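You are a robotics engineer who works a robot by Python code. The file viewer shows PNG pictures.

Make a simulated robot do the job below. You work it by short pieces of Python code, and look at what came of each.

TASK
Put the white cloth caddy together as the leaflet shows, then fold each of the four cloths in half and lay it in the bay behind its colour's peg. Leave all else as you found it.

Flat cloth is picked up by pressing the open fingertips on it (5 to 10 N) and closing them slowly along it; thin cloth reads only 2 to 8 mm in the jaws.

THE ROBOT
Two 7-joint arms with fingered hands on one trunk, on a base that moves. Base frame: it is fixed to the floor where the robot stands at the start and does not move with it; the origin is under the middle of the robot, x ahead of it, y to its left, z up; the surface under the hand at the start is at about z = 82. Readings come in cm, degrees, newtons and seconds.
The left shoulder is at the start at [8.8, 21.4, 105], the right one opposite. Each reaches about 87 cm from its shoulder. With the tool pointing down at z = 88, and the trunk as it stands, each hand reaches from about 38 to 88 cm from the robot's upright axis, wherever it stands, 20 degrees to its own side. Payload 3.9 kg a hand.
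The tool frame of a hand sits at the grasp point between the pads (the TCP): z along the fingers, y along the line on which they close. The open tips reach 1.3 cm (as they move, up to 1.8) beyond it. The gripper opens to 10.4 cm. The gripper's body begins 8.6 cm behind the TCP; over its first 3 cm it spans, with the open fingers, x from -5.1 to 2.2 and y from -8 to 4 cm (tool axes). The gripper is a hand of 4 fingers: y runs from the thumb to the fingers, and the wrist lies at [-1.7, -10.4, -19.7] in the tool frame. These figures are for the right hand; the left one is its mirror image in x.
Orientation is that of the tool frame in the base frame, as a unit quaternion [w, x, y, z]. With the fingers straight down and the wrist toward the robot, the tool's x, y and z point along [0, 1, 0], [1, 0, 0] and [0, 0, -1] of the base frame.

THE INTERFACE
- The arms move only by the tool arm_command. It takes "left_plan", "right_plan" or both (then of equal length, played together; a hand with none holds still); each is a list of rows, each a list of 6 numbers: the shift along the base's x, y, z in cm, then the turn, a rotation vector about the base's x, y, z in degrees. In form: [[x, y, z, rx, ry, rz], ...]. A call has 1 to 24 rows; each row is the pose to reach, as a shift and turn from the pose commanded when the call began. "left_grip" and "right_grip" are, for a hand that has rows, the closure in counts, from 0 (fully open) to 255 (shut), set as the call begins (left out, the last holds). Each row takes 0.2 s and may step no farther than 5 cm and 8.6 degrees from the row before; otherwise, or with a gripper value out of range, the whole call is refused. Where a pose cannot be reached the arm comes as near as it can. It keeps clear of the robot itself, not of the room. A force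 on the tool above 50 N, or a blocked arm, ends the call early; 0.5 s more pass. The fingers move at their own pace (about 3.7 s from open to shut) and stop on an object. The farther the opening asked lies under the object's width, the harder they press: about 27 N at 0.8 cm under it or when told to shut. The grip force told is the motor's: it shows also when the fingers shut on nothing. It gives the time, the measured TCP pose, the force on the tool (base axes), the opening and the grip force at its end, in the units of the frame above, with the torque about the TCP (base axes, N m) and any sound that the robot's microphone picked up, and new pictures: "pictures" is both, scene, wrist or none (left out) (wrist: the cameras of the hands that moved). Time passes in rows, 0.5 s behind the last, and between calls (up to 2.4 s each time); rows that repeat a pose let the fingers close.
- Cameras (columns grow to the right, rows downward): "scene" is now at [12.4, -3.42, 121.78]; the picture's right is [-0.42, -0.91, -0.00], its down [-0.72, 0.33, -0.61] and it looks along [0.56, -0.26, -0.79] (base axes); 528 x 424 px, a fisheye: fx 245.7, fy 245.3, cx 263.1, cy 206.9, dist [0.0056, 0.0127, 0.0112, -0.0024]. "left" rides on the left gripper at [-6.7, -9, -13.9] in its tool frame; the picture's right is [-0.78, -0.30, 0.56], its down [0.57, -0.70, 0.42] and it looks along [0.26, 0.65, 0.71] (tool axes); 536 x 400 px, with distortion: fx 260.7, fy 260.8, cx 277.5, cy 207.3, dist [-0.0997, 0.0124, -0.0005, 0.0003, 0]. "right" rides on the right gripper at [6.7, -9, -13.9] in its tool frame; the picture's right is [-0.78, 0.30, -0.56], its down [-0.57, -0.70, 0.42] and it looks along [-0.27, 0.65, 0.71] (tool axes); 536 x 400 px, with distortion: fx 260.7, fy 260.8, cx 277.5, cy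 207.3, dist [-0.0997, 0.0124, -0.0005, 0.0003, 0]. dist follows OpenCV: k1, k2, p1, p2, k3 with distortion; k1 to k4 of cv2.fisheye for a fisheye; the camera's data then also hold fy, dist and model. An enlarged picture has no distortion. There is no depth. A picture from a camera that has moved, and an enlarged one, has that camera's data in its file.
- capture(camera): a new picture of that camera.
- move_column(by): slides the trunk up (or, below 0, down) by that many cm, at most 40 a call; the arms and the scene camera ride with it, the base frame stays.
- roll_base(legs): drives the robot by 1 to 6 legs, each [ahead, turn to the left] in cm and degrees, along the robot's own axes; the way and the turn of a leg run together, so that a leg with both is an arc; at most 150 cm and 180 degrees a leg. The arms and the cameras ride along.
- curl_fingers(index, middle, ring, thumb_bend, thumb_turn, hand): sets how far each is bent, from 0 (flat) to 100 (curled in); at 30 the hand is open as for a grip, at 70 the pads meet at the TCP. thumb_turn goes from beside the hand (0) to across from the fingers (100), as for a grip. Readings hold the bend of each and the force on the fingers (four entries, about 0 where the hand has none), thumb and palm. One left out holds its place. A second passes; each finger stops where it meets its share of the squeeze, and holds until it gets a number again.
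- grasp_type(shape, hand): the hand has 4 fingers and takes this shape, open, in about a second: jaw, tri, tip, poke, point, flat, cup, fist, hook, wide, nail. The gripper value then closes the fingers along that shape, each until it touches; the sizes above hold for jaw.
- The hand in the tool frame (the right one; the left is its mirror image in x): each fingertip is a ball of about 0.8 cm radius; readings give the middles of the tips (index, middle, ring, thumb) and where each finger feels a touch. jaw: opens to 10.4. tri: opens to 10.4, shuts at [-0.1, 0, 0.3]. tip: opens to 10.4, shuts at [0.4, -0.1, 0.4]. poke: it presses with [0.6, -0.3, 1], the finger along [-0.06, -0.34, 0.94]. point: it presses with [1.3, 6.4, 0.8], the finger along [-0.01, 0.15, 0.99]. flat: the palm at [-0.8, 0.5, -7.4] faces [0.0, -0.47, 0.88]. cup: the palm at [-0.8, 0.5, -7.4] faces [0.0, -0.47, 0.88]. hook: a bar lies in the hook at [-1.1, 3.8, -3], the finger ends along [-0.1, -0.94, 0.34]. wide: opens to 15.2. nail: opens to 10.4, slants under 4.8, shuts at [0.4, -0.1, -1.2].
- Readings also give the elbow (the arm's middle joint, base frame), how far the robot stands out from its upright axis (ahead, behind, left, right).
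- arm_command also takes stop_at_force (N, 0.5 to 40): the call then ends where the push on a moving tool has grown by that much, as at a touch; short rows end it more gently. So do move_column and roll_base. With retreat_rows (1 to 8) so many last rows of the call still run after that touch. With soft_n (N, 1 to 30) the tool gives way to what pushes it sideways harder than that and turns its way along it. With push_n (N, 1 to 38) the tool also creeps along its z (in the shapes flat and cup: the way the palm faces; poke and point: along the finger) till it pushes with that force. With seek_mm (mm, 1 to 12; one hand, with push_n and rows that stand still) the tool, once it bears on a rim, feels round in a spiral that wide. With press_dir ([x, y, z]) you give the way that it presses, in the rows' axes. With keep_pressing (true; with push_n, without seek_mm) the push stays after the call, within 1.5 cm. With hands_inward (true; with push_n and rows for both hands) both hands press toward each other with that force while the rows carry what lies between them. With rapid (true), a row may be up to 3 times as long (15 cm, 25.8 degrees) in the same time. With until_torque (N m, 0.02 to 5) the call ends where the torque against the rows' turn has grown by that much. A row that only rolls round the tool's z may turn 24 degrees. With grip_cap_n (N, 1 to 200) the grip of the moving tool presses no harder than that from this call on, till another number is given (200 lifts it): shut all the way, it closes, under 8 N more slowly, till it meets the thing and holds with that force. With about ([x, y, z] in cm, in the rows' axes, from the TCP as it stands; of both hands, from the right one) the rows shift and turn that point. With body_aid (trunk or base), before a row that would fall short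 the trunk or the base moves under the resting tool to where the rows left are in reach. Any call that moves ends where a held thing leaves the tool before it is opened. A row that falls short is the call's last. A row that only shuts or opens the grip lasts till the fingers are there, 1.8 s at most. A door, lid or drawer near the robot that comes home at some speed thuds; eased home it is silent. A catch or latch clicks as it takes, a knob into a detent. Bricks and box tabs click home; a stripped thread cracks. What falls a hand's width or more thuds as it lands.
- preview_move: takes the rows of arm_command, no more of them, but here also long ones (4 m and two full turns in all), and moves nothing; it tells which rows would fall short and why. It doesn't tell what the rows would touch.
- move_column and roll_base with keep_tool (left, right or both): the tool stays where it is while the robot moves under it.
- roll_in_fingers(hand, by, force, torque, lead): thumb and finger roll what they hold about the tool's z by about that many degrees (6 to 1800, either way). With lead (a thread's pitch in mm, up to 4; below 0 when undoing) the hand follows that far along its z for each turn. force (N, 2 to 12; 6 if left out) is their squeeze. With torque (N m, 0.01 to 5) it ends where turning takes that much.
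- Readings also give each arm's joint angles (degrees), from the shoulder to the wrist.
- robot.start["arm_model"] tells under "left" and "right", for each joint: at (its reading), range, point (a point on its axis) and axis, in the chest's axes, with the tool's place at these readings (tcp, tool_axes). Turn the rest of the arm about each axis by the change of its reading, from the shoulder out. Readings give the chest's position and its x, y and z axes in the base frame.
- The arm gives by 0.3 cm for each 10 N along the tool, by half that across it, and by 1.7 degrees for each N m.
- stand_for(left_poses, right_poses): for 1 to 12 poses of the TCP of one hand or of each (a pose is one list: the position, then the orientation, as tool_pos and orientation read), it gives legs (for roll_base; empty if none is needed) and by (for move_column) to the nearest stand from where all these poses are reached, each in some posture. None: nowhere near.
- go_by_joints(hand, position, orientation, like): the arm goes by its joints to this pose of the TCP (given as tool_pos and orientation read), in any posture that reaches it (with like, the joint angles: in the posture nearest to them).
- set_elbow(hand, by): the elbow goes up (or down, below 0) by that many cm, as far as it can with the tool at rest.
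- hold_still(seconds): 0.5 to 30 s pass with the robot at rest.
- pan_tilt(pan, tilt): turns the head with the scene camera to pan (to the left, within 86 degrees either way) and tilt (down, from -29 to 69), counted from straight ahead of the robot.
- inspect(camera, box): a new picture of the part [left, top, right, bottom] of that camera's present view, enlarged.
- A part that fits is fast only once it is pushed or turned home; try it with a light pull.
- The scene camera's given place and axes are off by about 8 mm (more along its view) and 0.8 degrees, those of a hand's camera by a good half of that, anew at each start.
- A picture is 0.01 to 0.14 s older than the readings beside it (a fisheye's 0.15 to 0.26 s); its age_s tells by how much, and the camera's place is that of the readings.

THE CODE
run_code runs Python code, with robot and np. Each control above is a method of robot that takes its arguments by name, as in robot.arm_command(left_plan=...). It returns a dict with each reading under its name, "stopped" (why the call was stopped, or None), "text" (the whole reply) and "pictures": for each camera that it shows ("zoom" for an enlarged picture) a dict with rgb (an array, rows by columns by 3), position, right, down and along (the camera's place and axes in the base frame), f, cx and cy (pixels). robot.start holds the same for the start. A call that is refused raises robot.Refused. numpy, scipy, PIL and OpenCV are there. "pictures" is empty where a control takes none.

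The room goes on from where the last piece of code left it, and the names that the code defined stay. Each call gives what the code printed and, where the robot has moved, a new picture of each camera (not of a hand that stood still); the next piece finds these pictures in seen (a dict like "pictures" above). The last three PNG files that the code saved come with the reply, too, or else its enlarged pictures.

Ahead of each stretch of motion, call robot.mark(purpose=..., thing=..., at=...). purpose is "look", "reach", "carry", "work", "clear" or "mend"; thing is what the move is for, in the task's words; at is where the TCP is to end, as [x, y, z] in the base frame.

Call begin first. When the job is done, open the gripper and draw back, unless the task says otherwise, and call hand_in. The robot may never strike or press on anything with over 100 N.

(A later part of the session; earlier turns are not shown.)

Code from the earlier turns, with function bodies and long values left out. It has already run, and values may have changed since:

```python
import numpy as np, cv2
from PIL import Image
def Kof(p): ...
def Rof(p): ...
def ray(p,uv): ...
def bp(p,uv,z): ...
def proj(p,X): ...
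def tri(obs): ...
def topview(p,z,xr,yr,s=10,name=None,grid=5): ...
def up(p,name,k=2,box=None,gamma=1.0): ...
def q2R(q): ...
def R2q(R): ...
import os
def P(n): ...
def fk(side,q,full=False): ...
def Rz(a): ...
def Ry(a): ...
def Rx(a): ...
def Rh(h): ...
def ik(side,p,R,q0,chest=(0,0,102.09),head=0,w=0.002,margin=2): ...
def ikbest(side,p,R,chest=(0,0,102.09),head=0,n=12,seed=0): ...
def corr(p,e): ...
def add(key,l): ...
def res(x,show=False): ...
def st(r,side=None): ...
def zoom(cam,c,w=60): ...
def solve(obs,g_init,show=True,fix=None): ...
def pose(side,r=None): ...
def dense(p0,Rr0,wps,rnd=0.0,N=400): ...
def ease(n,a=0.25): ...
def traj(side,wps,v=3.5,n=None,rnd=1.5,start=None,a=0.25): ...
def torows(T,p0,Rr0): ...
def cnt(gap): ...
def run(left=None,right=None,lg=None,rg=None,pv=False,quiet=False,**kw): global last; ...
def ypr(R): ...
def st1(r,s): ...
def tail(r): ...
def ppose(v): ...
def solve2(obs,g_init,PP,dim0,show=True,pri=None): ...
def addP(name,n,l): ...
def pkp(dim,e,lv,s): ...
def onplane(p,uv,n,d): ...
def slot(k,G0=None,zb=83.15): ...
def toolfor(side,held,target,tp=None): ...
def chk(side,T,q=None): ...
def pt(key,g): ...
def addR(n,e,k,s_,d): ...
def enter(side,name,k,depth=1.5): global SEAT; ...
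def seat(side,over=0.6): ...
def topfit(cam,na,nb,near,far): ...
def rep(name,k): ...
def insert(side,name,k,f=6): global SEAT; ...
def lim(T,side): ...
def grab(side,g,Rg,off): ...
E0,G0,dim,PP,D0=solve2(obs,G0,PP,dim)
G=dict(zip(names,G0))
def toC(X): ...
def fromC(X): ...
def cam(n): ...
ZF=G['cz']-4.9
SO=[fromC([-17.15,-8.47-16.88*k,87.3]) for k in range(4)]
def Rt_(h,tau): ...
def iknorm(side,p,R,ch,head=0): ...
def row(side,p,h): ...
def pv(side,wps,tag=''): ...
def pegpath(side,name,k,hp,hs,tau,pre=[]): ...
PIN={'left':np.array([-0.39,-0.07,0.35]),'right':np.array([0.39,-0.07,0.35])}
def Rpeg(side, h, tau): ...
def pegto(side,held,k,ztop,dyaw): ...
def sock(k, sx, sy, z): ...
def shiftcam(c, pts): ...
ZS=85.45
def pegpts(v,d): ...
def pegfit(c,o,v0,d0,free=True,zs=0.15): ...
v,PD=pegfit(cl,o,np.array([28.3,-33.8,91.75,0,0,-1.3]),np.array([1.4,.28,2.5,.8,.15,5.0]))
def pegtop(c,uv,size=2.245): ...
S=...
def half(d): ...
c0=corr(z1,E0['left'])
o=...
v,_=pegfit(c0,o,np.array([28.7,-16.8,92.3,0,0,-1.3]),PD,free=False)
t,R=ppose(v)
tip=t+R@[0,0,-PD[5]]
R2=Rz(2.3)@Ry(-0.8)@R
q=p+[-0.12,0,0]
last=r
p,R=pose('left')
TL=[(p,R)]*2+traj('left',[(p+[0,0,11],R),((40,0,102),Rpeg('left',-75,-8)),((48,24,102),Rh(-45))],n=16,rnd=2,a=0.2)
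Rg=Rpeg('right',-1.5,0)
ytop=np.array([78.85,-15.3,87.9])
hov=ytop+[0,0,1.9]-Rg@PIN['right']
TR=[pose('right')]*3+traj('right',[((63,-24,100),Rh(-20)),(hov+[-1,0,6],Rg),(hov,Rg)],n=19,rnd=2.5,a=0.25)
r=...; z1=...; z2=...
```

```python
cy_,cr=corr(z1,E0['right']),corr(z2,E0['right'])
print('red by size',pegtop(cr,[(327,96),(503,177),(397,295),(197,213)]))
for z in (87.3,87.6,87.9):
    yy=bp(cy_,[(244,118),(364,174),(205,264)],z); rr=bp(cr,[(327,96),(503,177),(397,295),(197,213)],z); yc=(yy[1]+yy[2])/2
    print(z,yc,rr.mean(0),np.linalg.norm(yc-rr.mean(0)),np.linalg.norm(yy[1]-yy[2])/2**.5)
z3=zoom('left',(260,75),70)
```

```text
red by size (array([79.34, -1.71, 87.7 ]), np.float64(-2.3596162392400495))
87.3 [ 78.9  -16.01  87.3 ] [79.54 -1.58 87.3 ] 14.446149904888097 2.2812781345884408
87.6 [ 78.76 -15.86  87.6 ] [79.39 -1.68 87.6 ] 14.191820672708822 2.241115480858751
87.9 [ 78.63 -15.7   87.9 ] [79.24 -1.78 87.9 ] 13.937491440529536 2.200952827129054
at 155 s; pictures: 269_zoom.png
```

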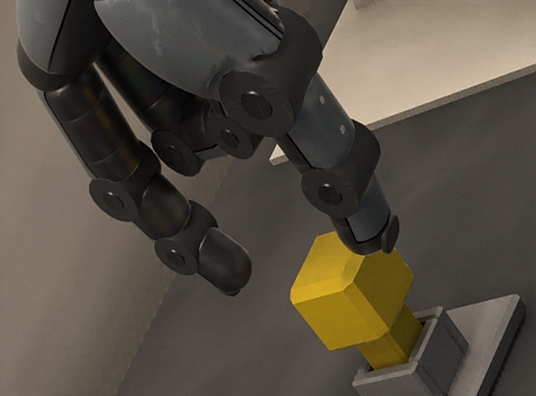

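```python
z4=zoom('right',(272,220),50); c=corr(z4,E0['right']); p,R=pose('right')
tipw=p+R@np.array(last['right_fingertips'][0]); uv=proj(c,tipw)[0]; rad=0.8/np.linalg.norm(tipw-c['position'])*c['f']
im=z4['rgb'].copy(); cv2.circle(im,tuple(int(v) for v in uv),int(rad),(255,0,0),1); Image.fromarray(im).save('a.png'); print(uv,rad)
z5=zoom('left',(272,215),50); c=corr(z5,E0['left']); p,R=pose('left')
tipw=p+R@np.array(last['left_fingertips'][0]); uv=proj(c,tipw)[0]; rad=0.8/np.linalg.norm(tipw-c['position'])*c['f']
im=z5['rgb'].copy(); cv2.circle(im,tuple(int(v) for v in uv),int(rad),(255,0,0),1); Image.fromarray(im).save('b.png'); print(uv,rad)
```

```text
[318.98 211.16] 112.1203052170367
[308.4  237.74] 113.14263173735823
at 155 s; pictures: a.png, b.png
```

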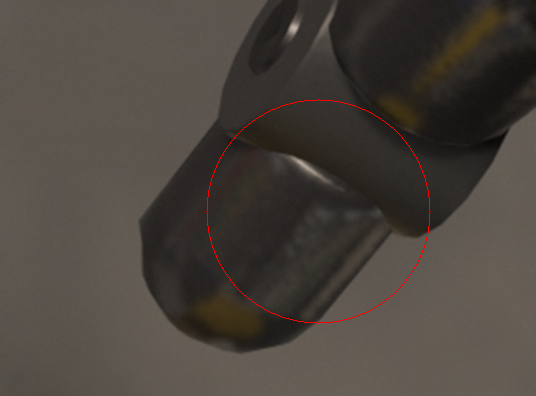

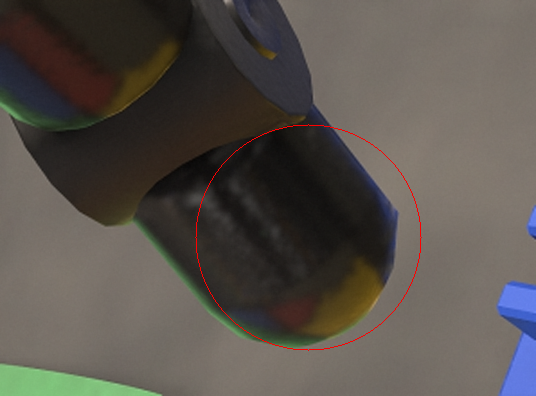

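```python
c=corr(z3,E0['left']); p,R=pose('right'); ft=np.array(last['right_fingertips'])
tipw=p+R@ft[0]
c2=shiftcam(c,[(tipw,(222,263))])
im=z3['rgb'].copy()
for X,col in ((np.array([78.7,-15.78,87.75]),(255,0,0)),(np.array([78.92,-16.09,88.1]),(0,0,255))):
    q=proj(c2,[X+Rz(-2)@np.array([a*1.12,b_*1.12,0]) for a,b_ in ((1,1),(1,-1),(-1,-1),(-1,1))])
    cv2.polylines(im,[q.round().astype(np.int32)],True,col,1)
for i in (0,3):
    X=p+R@ft[i]; cv2.circle(im,tuple(int(v) for v in proj(c2,X)[0]),int(0.8/np.linalg.norm(X-c['position'])*c['f']),(0,255,0),1)
Image.fromarray(cv2.resize(im[130:396,130:490],None,fx=3,fy=3,interpolation=cv2.INTER_CUBIC)).save('a.png')
```

```text
shift [-0.22 -0.65  0.62] res [array([ 0., -0.])]
at 155 s; pictures: a.png
```

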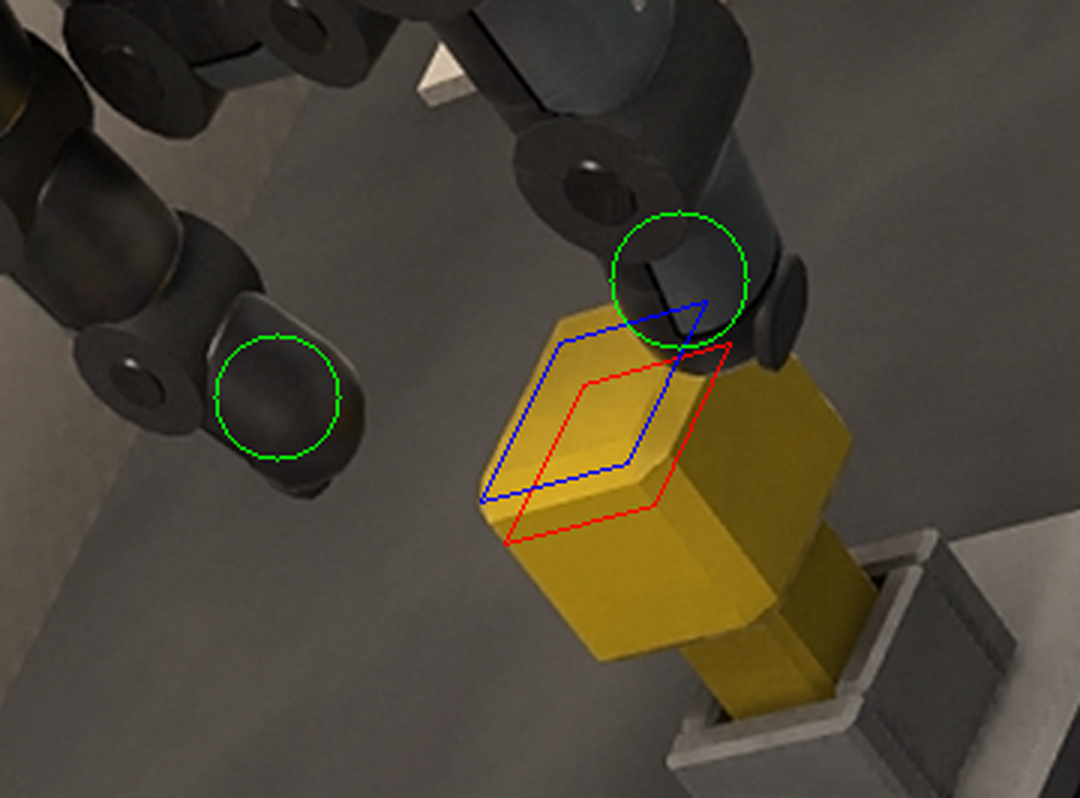

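```python
ER=E0['right']+np.array([0.48,-0.2,0,0,0,0]); EL=E0['left']+np.array([0.1,0,0,0,0,0])
y=np.array([78.92,-16.1,88.15])
Rg=Rpeg('right',-2.0,0); g=y-[0,0,1.0]-Rg@PIN['right']; print(g)
r=run(right=traj('right',[(g+[0,0,1.8],Rg),(g,Rg)],n=6,rnd=0.3),stop_at_force=5)
if not r['stopped']:
    r=run(right=[pose('right')]*6,rg=255,grip_cap_n=14); print(r['right_fingertips'])
zoom('right',(250,265),130); zoom('left',(265,85),60)
```

```text
[ 78.91 -16.5   87.5 ]
right [ 78.86 -16.51  87.44] hd,rx,ry [-12.02  -0.09  -0.07] F [0.0, 0.0, 0.2] T [0.0, 0.01, 0.01] gap 4.52 gf 0.0 ff [0.0, 0.0, 0.1, 0.0, 0.0, 0.0] j [65, 29, -55, 57, 38, -64, 54] elb [ 36. -29. 106.]
t 156.7 stopped None chest [0.02, 0.0, 114.3] base [0.44, 0.09, -0.0] {"right joints allow a turn about the tool's z of": [40.0, -50.0]} []
right [ 78.86 -16.49  87.45] hd,rx,ry [-12.02  -0.09  -0.07] F [-0.1, 0.1, 0.2] T [0.0, 0.0, 0.0] gap 2.24 gf 14.1 ff [13.8, 0.0, 0.1, 0.0, 13.7, 0.1] j [65, 29, -55, 57, 38, -64, 54] elb [ 36. -29. 106.]
t 159.1 stopped None chest [0.03, 0.0, 114.3] base [0.44, 0.09, -0.0] {'left_mean force': [-0.04, -0.22, 0.11], 'right_mean force': [-0.09, 0.16, 0.22], 'right_touch': [[0.73, 1.13, 0.4], None, None, [-0.04, -1.62, 0.29]], "right joints allow a turn about the tool's z of": [40.0, -50.0]} []
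[[0.78, 1.55, 0.42], [-1.1, -0.27, -5.59], [-2.95, -0.51, -6.35], [-0.05, -2.23, 0.34]]
at 159 s; pictures: scene, right, 274_zoom.png, 275_zoom.png
```

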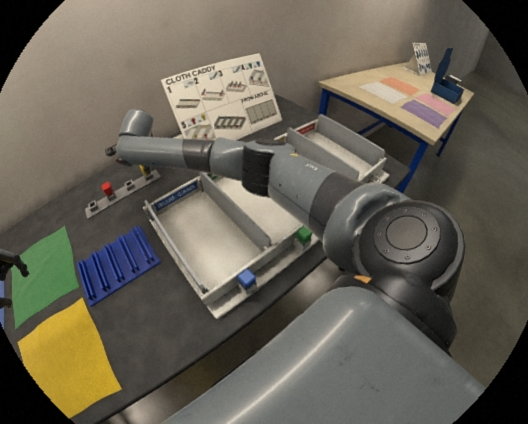

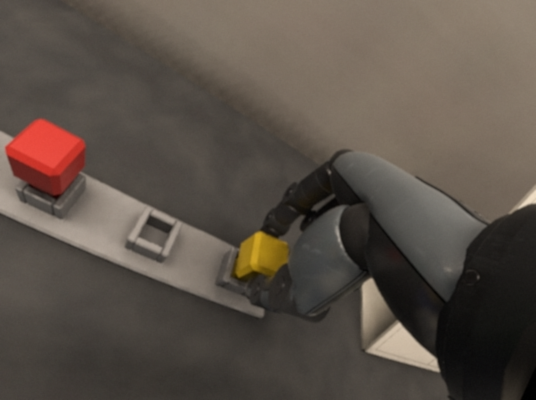

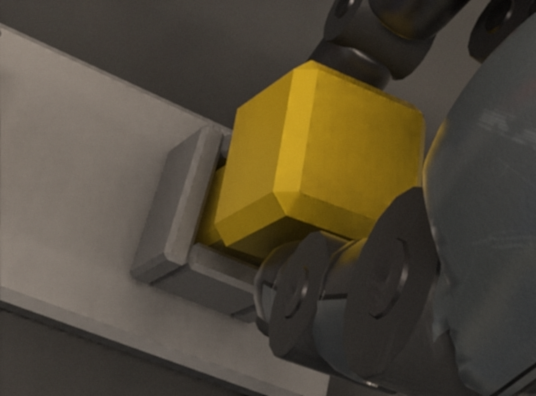

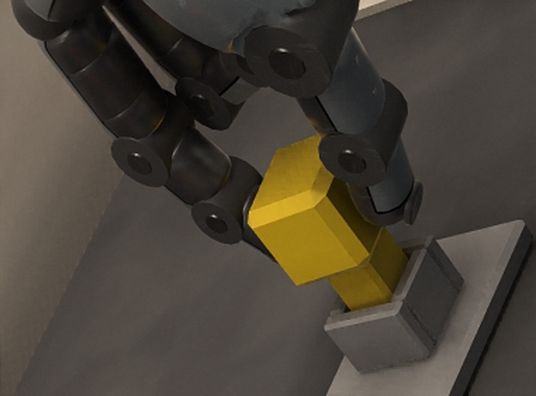

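```python
held=(y+[-0.15,0,0],Rz(-2.0)); p,R=pose('right')
H=pegto('right',held,2,92.4,90); H=(H[0]+[0,-0.2,0],H[1]); print(H[0],ypr(H[1]))
T=traj('right',[(p+[0,0,8],R),((58,-29,99),Rpeg('right',35,0)),(H[0]*[1,1,0]+[0,0,98.5],H[1]),H],n=24,rnd=1.8,a=0.2)
print(lim(T,'right')); chk('right',T)
r=run(right=T,pv=True)
if 'every row is in reach' in r['text']:
    robot.mark(purpose='carry',thing='yellow peg',at=[float(v) for v in H[0]-[0,0,3.7]])
    r=run(right=T)
    S=robot.capture(camera='scene')['pictures']['scene']
    z1=zoom('right',(240,265),130); z2=zoom('scene',proj(S,SO[2]+[0,0,0.5])[0],45); up(z1,'a.png',2,gamma=0.7); up(z2,'b.png',2,gamma=0.7)
```

```text
[ 28.36 -50.81  91.7 ] [78.72  0.07 -0.09]
(np.float64(3.5767108140880337), np.float64(5.342684185419581))
3 [ 77.42 -17.36  95.49] [ 67  36 -50  68  42 -73  50] 0.0
7 [ 65.45 -24.53  97.73] [ 47  63 -36 105  59 -71  33] 0.0
11 [ 53.55 -32.27  98.92] [ 13  84  -3 120  89 -64   2] 0.0
15 [ 42.03 -40.75  98.73] [-16  69  36 120 104 -86 -34] 0.0
19 [ 30.55 -49.2   98.48] [ -25   61   54  114  114 -111  -63] 0.0
23 [ 28.36 -50.81  91.7 ] [ -30   56   49  112  109 -109  -76] 0.0
every row is in reach
right fingertips at the last pose, as now bent (base frame): [[27.9, -49.1, 91.4], [29.4, -51.3, 97.5], [31.2, -51.9, 98.2], [28.0, -53.0, 91.5]]
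right [ 28.35 -50.85  91.76] hd,rx,ry [78.75  0.11 -0.01] F [-0.1, 0.1, -0.2] T [0.0, -0.01, 0.0] gap 2.21 gf 14.0 ff [13.9, 0.0, 0.0, 0.0, 13.9, 0.1] j [-43, 67, 50, 111, 118, -98, -81] elb [ -5. -49. 109.]
t 164.3 stopped None chest [0.01, -0.0, 114.4] base [0.44, 0.09, -0.0] {'right_touch': [[0.64, 1.09, 0.5], None, None, [0.06, -1.62, 0.4]], "right joints allow a turn about the tool's z of": [90.0, -110.0]} []
at 164 s; pictures: scene, right, a.png, b.png
```

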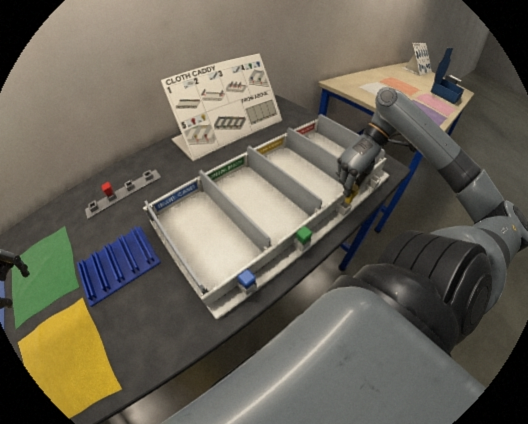

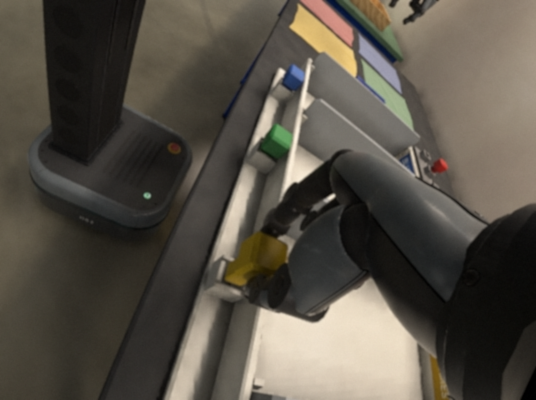

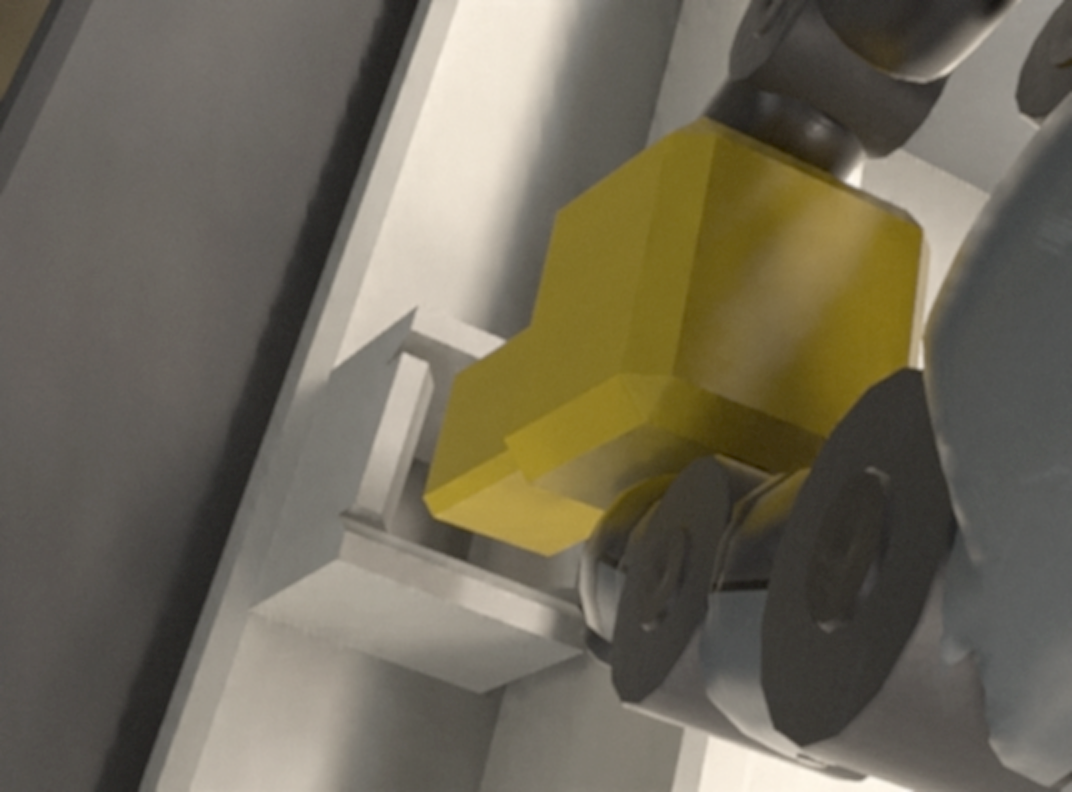

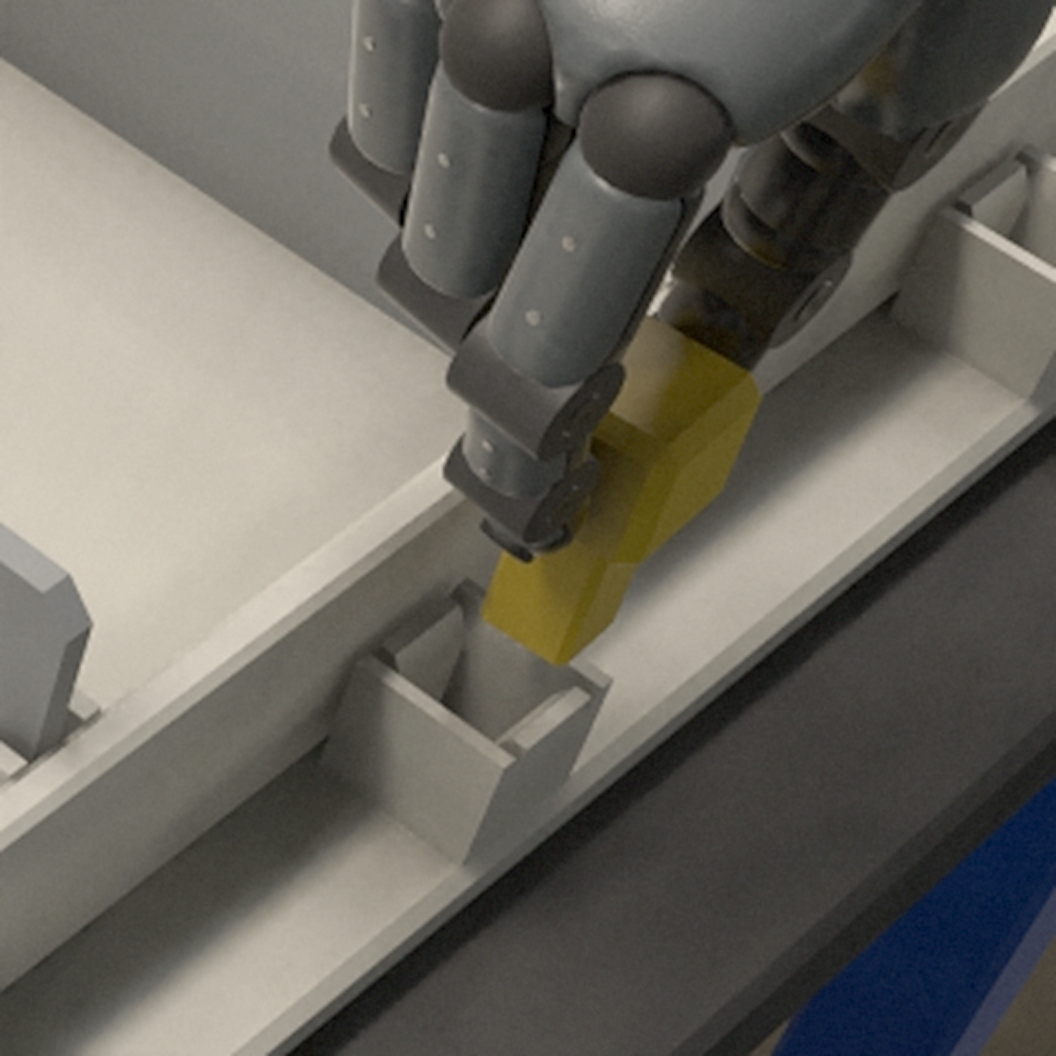

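```python
h2=lambda u,v:(u/2-.25,v/2-.25)
def stemoff(k,cr,cs,pr,ps,pairs):
    a=shiftcam(cr,pr); b=shiftcam(cs,ps); out=[]
    for key,ua,ub in pairs:
        X,e=tri([(a,ua),(b,ub)]); off=X-SO[k]*[1,1,0]-Rz(G['cpsi'])@(np.array(pegpts(None,PD)[key])*[1,1,0]); print(key,off,e); out.append(off)
    return np.mean(out,0),a
off,ca=stemoff(2,corr(z1,ER),corr(z2,E0['scene']+D0[('scene',3)]),
  [(sock(2,-1,-1,ZS),h2(339,558)),(sock(2,-1,1,ZS),h2(416,306)),(sock(2,-1,-1,ZF),h2(250,610))],
  [(sock(2,-1,1,ZS),h2(503,768)),(sock(2,-1,-1,ZS),h2(612,680)),(sock(2,-1,1,ZF),h2(464,864))],
  [('sx+',h2(457,377),h2(568,663)),('sx-',h2(424,497),h2(613,623))])
o=half({'t-+':(717,135),'t++':(921,229),'t--':(672,375),'hx-':(505,440),'hy-':(529,484),'hx+':(557,213),'sx-':(424,497),'sy-':(436,517),'sx+':(457,377),'ux-':(618,376),'uy-':(645,425)})
v,_=pegfit(ca,o,np.array([28,-50.7,off[2]+5.36,0,0,-1.3]),PD,free=False); print(v[:3]-SO[2]*[1,1,0])
```

```text
shift [-0.34 -0.09 -0.57] res [array([-0.04,  0.03]), array([0.02, 0.  ]), array([ 0.02, -0.03])]
shift [ 0.07 -0.2  -0.31] res [array([0.01, 0.02]), array([0.  , 0.02]), array([-0.01, -0.04])]
sx+ [-0.49 -0.46 86.95] [0.02, 0.02]
sx- [-0.44 -0.37 86.94] [0.03, 0.03]
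fit [ 27.72 -50.83  91.94  -1.11   1.16   1.28   1.44   0.31   2.25   0.81   0.13   5.36] res 1.7661088386803385
[-0.25 -0.13 91.94]
at 164 s; pictures: none, as the robot has not moved
```

```python
p,R=pose('right'); R2=Rz(-2.3)@Ry(-0.8)@Rx(0.8)@R; q=p+[0.36,0.28,0]
robot.mark(purpose='work',thing='yellow peg',at=[float(v) for v in q-[0,0,3.7]])
r=run(right=traj('right',[(q-[0,0,0.5],R2),(q-[0,0,4.5],R2)],n=11,rnd=0.1,a=0.1),stop_at_force=7)
print(p[2]-pose('right')[0][2])
zoom('right',(240,265),130); zoom('scene',proj(S,SO[2]+[0,0,0.5])[0],45)
```

```text
right [ 28.77 -50.54  87.95] hd,rx,ry [76.56  0.73 -0.66] F [0.2, -0.6, 1.5] T [-0.03, 0.0, 0.0] gap 2.21 gf 13.7 ff [14.4, 0.1, 0.1, 0.1, 15.0, 0.0] j [-43, 65, 44, 110, 115, -92, -82] elb [ -5. -48. 108.]
t 167.2 stopped stopped in row 11 (right hand): the force on the tool changed by as much as was asked; the commanded pose now lies on the row's line, as far along as the tool got chest [-0.02, 0.04, 114.36] base [0.44, 0.09, -0.0] {'right_touch': [[0.65, 1.1, 0.42], None, None, [0.11, -1.64, 0.26]], "right joints allow a turn about the tool's z of": [100.0, -120.0], 'stopped in row 11 (right hand)': "the force on the tool changed by as much as was asked; the commanded pose now lies on the row's line, as far along as the tool got"} []
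3.8100000000000023
at 167 s; pictures: scene, right, 284_zoom.png, 285_zoom.png
```

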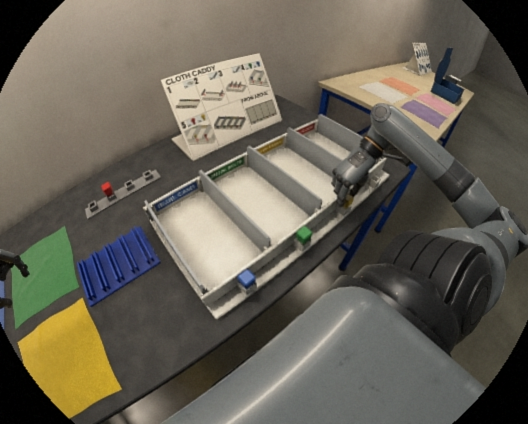

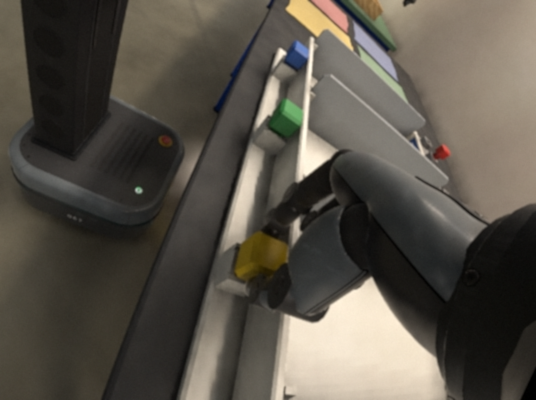

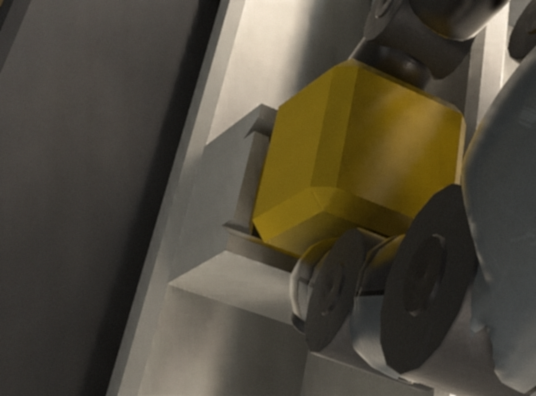

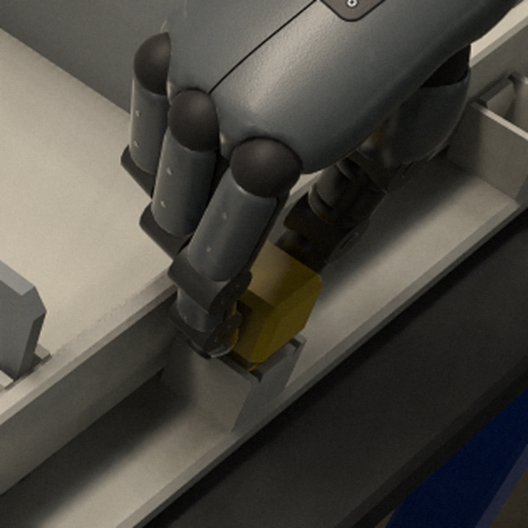

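```python
p,R=pose('right')
Rg=Rpeg('right',-2.0,3); rtop=np.array([79.3,-2.1,88.15]); hov=rtop+[0,0,1.8]-Rg@PIN['right']
T=[(p,R)]*2+traj('right',[(p+[0,0,10],R),((56,-26,98),Rpeg('right',40,2)),(hov+[-1,-1,5],Rg),(hov,Rg)],n=22,rnd=1.8,a=0.15)
print(lim(T,'right'))
r=run(right=T,pv=True)
if 'every row is in reach' in r['text']:
    robot.mark(purpose='reach',thing='red peg',at=[float(v) for v in hov-[0,0,2.8]])
    r=run(right=T,rg=cnt(4.6))
    L=robot.capture(camera='right')['pictures']['right']
    z1=zoom('right',proj(L,rtop)[0],90); zoom('scene',proj(S,SO[2]+[0,0,0])[0],35); z3=zoom('left',(240,120),80)
```

```text
(np.float64(4.15153096596257), np.float64(5.488968096165541))
every row is in reach
right fingertips at the last pose, as now bent (base frame): [[81.0, -2.1, 89.8], [78.8, -3.8, 95.8], [78.2, -5.7, 96.5], [77.1, -2.0, 89.9]]
right [79.32 -2.52 90.26] hd,rx,ry [-12.49   2.92  -0.16] F [0.1, -0.2, 0.0] T [0.03, 0.01, 0.01] gap 4.55 gf 0.0 ff [0.1, 0.0, 0.0, 0.1, 0.0, 0.0] j [78, 13, -63, 40, 44, -64, 62] elb [ 37. -19. 110.]
t 173.9 stopped None chest [0.03, 0.04, 114.44] base [0.44, 0.09, -0.0] {"right joints allow a turn about the tool's z of": [10.0, -50.0]} []
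at 174 s; pictures: scene, right, 290_zoom.png, 291_zoom.png, 292_zoom.png
```

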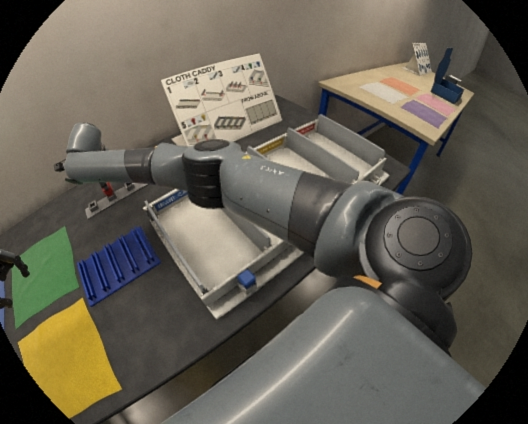

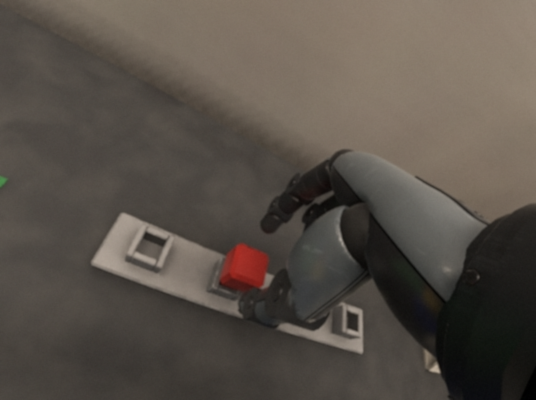

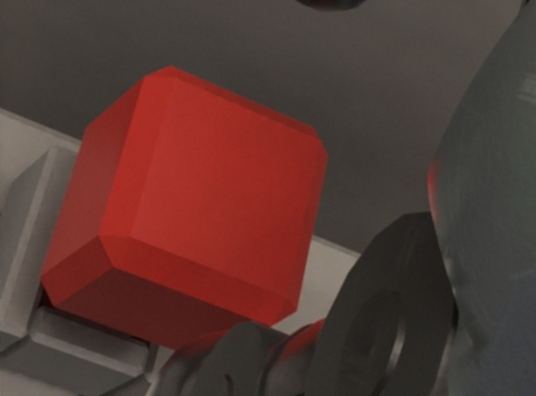

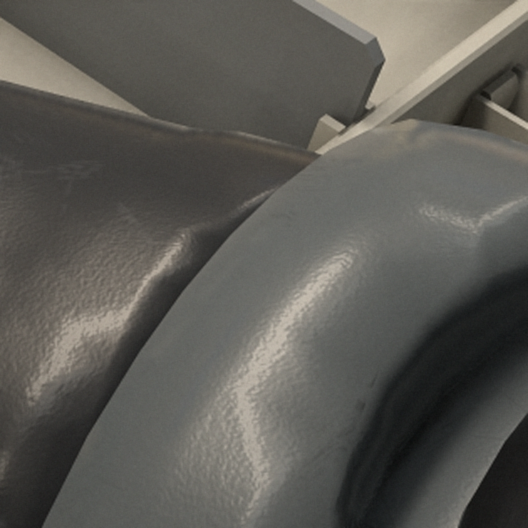

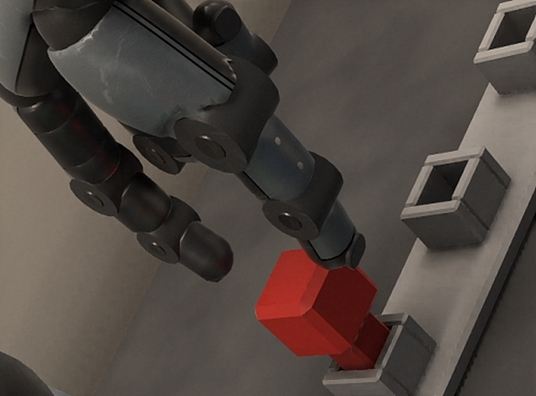

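```python
c=corr(z1,ER); uv=[(173,79),(319,139),(288,300),(131,236)]
rt,ar=pegtop(c,uv); print(rt,ar); rt=bp(c,uv,88.15).mean(0); print(rt)
if np.linalg.norm(rt-rtop)<0.9:
    Rg=Rpeg('right',-2.2,3); g=rt+[0.1,0,-1.0]-Rg@PIN['right']; print(g)
    r=run(right=traj('right',[(g+[0,0,1.8],Rg),(g,Rg)],n=6,rnd=0.3),stop_at_force=5)
    if not r['stopped']:
        r=run(right=[pose('right')]*6,rg=255,grip_cap_n=14); print(r['right_fingertips'])
    zoom('right',(250,265),130)
```

```text
[79.6  -2.12 88.09] -2.213590483189385
[79.57 -2.09 88.15]
[79.65 -2.51 87.48]
right [79.61 -2.53 87.43] hd,rx,ry [-12.42   2.99  -0.24] F [-0.2, -0.1, 0.2] T [0.03, -0.01, 0.02] gap 4.55 gf 0.1 ff [0.0, 0.0, 0.0, 0.0, 0.1, 0.1] j [77, 9, -64, 34, 44, -59, 61] elb [ 37. -17. 109.]
t 175.6 stopped None chest [0.03, 0.03, 114.43] base [0.44, 0.09, -0.0] {"right joints allow a turn about the tool's z of": [10.0, -40.0]} []
right [79.59 -2.5  87.41] hd,rx,ry [-12.42   2.99  -0.24] F [-1.2, 0.3, 0.1] T [0.02, 0.0, 0.01] gap 2.11 gf 13.5 ff [12.6, 0.0, 0.1, 0.1, 13.6, 0.0] j [77, 9, -64, 33, 44, -59, 61] elb [ 37. -17. 109.]
t 177.9 stopped None chest [0.01, 0.03, 114.43] base [0.44, 0.09, -0.0] {'left_mean force': [0.34, -0.51, 0.27], 'right_mean force': [-0.47, 0.08, 0.18], 'right_touch': [[0.79, 1.03, 0.38], None, None, [0.07, -1.67, 0.35]], "right joints allow a turn about the tool's z of": [10.0, -40.0]} []
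[[0.8, 1.5, 0.38], [-1.06, -0.3, -5.7], [-2.99, -0.49, -6.4], [0.0, -2.36, 0.24]]
at 178 s; pictures: scene, right, 296_zoom.png
```

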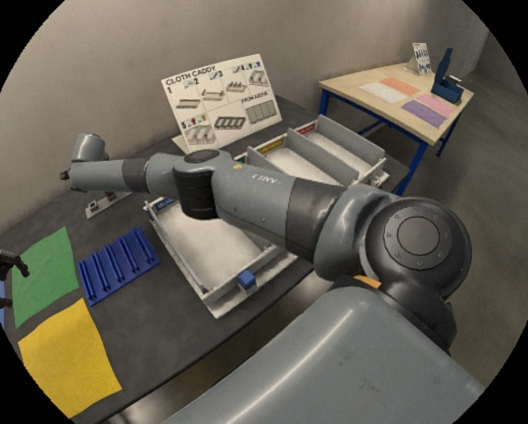

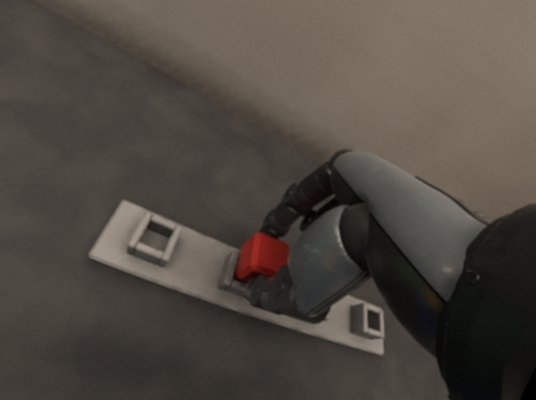

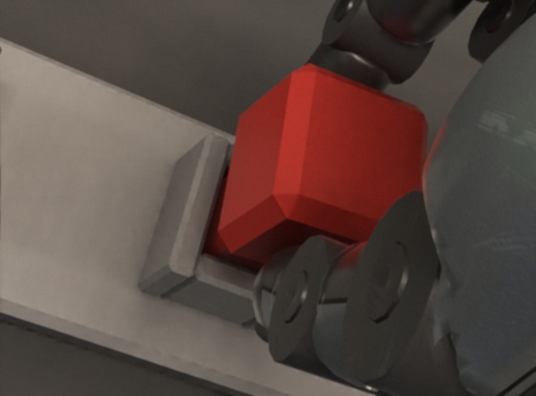

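```python
held=(rt+[-0.1,0,0],Rz(-2.0)); p,R=pose('right')
H=pegto('right',held,3,92.4,88); H=(H[0]+[0.3,0.05,0],H[1]); print(H[0],ypr(H[1]))
T=traj('right',[(p+[0,0,8],R),((56,-30,99),Rpeg('right',35,3)),(H[0]*[1,1,0]+[0,0,98.5],H[1]),H],n=24,rnd=1.8,a=0.12)
print(lim(T,'right')); print(np.array([t[0] for t in T[:4]]),np.array([t[0] for t in T[-5:]]))
r=run(right=T+[(H[0]-[0,0,4.3],H[1])],pv=True)
if 'every row is in reach' in r['text'] and lim(T,'right')[0]<4.95:
    robot.mark(purpose='carry',thing='red peg',at=[float(v) for v in H[0]-[0,0,3.7]])
    r=run(right=T)
    S=robot.capture(camera='scene')['pictures']['scene']
    z1=zoom('right',(240,265),130); z2=zoom('scene',proj(S,SO[3]+[0,0,0.5])[0],40); up(z1,'a.png',2,gamma=0.7); up(z2,'b.png',2,gamma=0.7)
```

```text
[ 28.31 -67.41  91.66] [76.32  0.31  2.98]
(np.float64(4.3700093939372335), np.float64(4.844779934909574))
[[79.59 -2.5  89.27]
 [79.56 -2.54 92.6 ]
 [78.44 -3.84 95.4 ]
 [75.73 -7.   96.  ]] [[ 32.52 -61.72  98.58]
 [ 29.95 -65.19  98.48]
 [ 28.41 -67.27  96.68]
 [ 28.31 -67.41  93.5 ]
 [ 28.31 -67.41  91.66]]
every row is in reach
right fingertips at the last pose, as now bent (base frame): [[27.9, -65.8, 87.0], [29.6, -68.0, 93.0], [31.4, -68.6, 93.6], [27.8, -69.7, 87.1]]
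right [ 28.25 -67.43  91.64] hd,rx,ry [76.34  0.34  2.84] F [0.0, 0.0, -0.3] T [0.02, 0.0, 0.02] gap 2.11 gf 13.9 ff [13.5, 0.0, 0.0, 0.1, 13.6, 0.0] j [25, 108, -59, 58, 154, -96, -121] elb [ 10. -50. 122.]
t 183.2 stopped None chest [0.01, -0.02, 114.37] base [0.44, 0.09, -0.0] {'right_touch': [[0.76, 1.14, 0.38], None, None, [0.05, -1.7, 0.29]], "right joints allow a turn about the tool's z of": [10.0, -70.0]} []
at 183 s; pictures: scene, right, a.png, b.png
```

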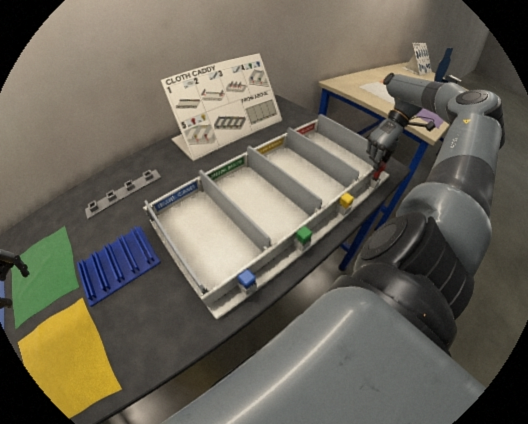

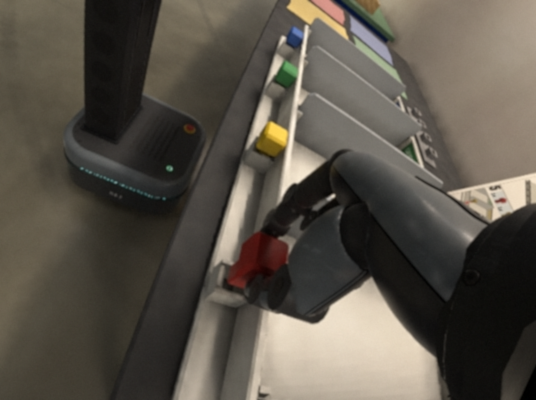

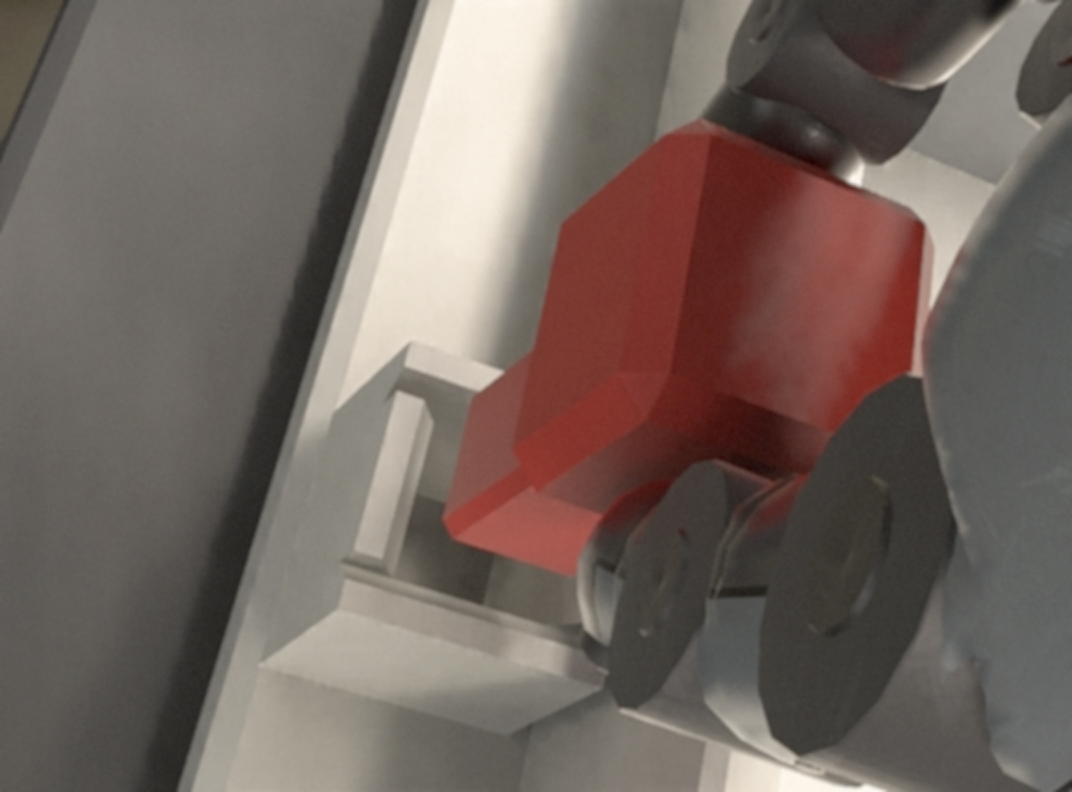

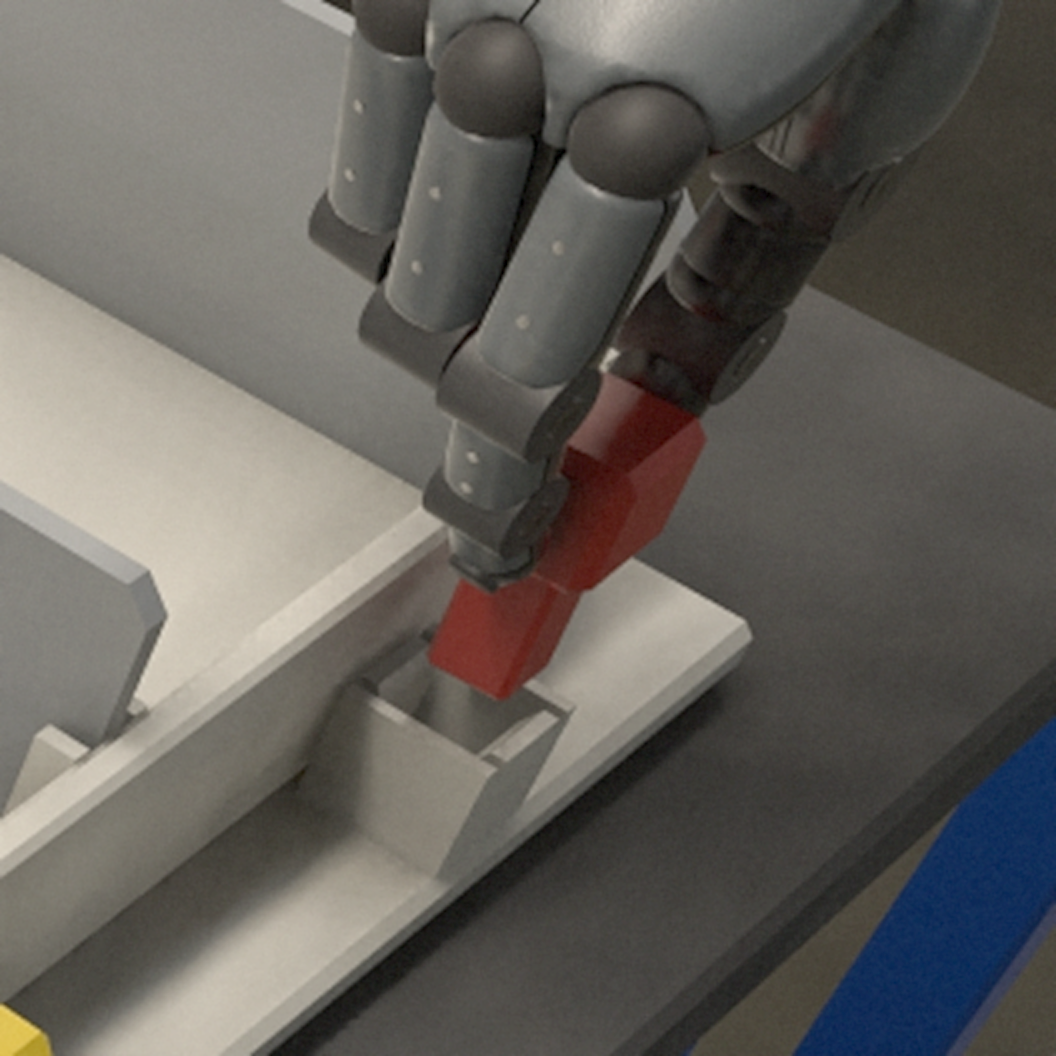

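```python
off,ca=stemoff(3,corr(z1,ER),corr(z2,E0['scene']+D0[('scene',3)]),
  [(sock(3,-1,-1,ZS),h2(338,610)),(sock(3,-1,1,ZS),h2(412,341)),(sock(3,-1,-1,ZF),h2(260,664))],
  [(sock(3,-1,1,ZS),h2(491,776)),(sock(3,-1,-1,ZS),h2(574,706)),(sock(3,-1,1,ZF),h2(439,876))],
  [('sx+',h2(477,395),h2(510,698)),('sx-',h2(444,517),h2(547,665))])
o=half({'t-+':(711,137),'t++':(922,225),'t--':(671,372),'hx-':(514,447),'hy-':(534,488),'hx+':(562,223),'sx-':(444,517),'sy-':(455,538),'sx+':(477,395),'ux-':(620,373),'uy-':(645,420)})
v,_=pegfit(ca,o,np.array([27.6,-67.6,off[2]+5.36,0,0,-1.3]),PD,free=False); print(v[:3]-SO[3]*[1,1,0])
if np.abs(off[:2]).max()<0.5 and np.abs(v[3:5]).max()<3:
    p,R=pose('right'); R2=Rz(G['cpsi']-v[5])@R; q=p-off*[1,1,0]
    robot.mark(purpose='work',thing='red peg',at=[float(v) for v in q-[0,0,3.7]])
    r=run(right=traj('right',[(q-[0,0,0.4],R2),(q-[0,0,4.4],R2)],n=11,rnd=0.1,a=0.1),stop_at_force=7)
    print(p[2]-pose('right')[0][2], off[2]-ZF)
    zoom('right',(240,265),130); zoom('scene',proj(S,SO[3]+[0,0,0.5])[0],40)
```

```text
shift [-0.29  0.14 -0.99] res [array([-0.  ,  0.03]), array([-0.01,  0.01]), array([ 0.02, -0.04])]
shift [ 0.03 -0.1  -0.18] res [array([-0.03,  0.04]), array([0.06, 0.02]), array([-0.02, -0.06])]
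sx+ [-0.13  0.   86.53] [0.02, 0.02]
sx- [-0.12  0.08 86.54] [0.05, 0.05]
fit [ 27.71 -67.14  91.39  -2.55   1.24  -1.46   1.44   0.31   2.25   0.81   0.13   5.36] res 2.2745172894577763
[ 0.11  0.44 91.39]
right [ 28.43 -67.53  88.25] hd,rx,ry [76.34  0.24  2.97] F [-0.3, -0.4, 1.8] T [0.02, 0.0, 0.0] gap 2.24 gf 13.9 ff [14.1, 0.0, 0.0, 0.1, 14.5, 0.0] j [24, 104, -59, 56, 153, -93, -123] elb [ 11. -51. 120.]
t 185.9 stopped stopped in row 11 (right hand): the force on the tool changed by as much as was asked; the commanded pose now lies on the row's line, as far along as the tool got chest [-0.01, 0.06, 114.33] base [0.44, 0.09, -0.0] {'right_touch': [[0.7, 0.96, 0.42], None, None, [0.16, -1.74, 0.33]], "right joints allow a turn about the tool's z of": [10.0, -70.0], 'stopped in row 11 (right hand)': "the force on the tool changed by as much as was asked; the commanded pose now lies on the row's line, as far along as the tool got"} []
3.3900000000000006 3.4855926168940385
at 186 s; pictures: scene, right, 305_zoom.png, 306_zoom.png
```

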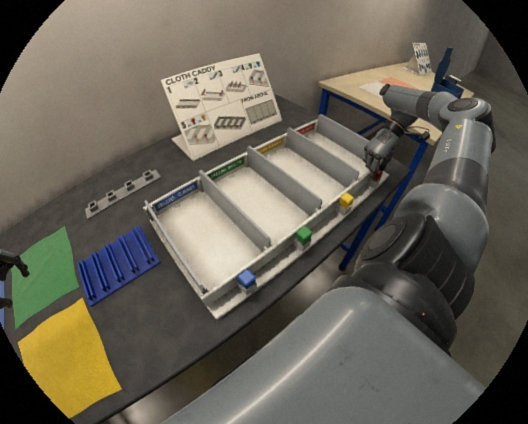

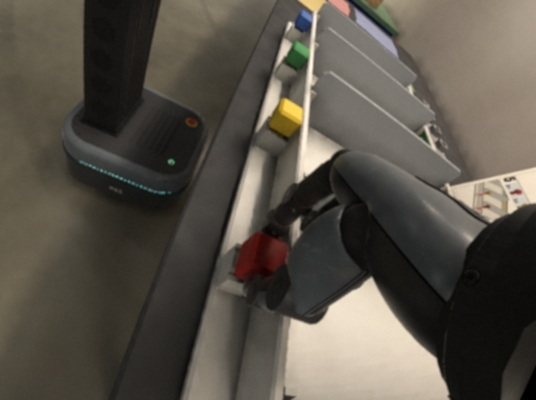

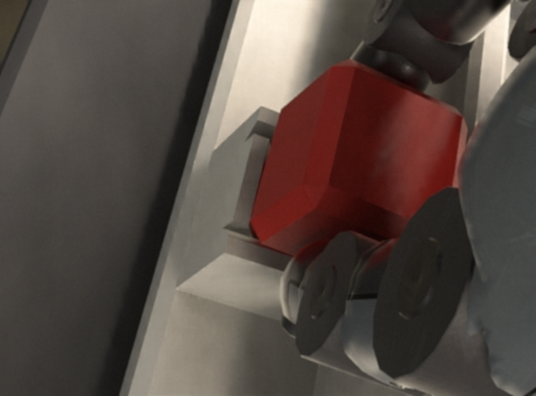

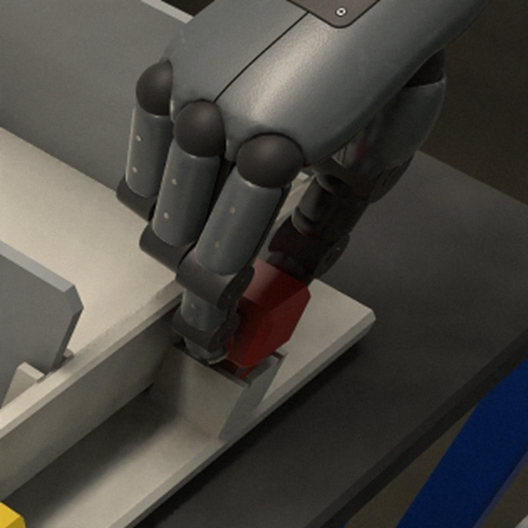

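```python
import glob
print([os.path.basename(f)[:-5] for f in sorted(glob.glob('pics/09*.json'))])
pc=corr(P('094_scene') if os.path.exists('pics/094_scene.json') else P(94),E0['scene']+D0[('scene',2)])
topview(pc,82.2,(18,90),(5,85),11,'a.png')
c=corr(P(49),E0['scene']+D0[('scene',2)])
# left hand at (54.85,-2.37,92.53), heading -91, gap 2.2: tool y = -Y, tool z = -Z
def tl(X): X=np.atleast_2d(X); return np.c_[-(X[:,1]+2.37),92.53-X[:,2]]
ex=np.array([1.,0,0])
print('index tip,dip,pip,mcp',tl(onplane(c,[(307,339)],ex,54.05)),tl(onplane(c,[(350,343),(413,305)],ex,53.1)),tl(onplane(c,[(470,183)],ex,53.7)))
print('thumb tip,ip,mcp,base',tl(onplane(c,[(191,270)],ex,54.9)),tl(onplane(c,[(178,232),(178,158)],ex,53.7)),tl(onplane(c,[(270,60)],ex,54.5)))
```

```text
['092_left', '092_right', '092_scene', '094_scene', '095_zoom', '096_zoom', '097_zoom', '098_left', '098_right', '098_scene']
index tip,dip,pip,mcp [[1.98 0.47]] [[ 2.8  -1.  ]
 [ 3.57 -3.36]] [[ 3.07 -7.75]]
thumb tip,ip,mcp,base [[-1.78  0.34]] [[-2.78 -2.17]
 [-3.75 -4.99]] [[-2.73 -8.86]]
at 186 s; pictures: a.png
```

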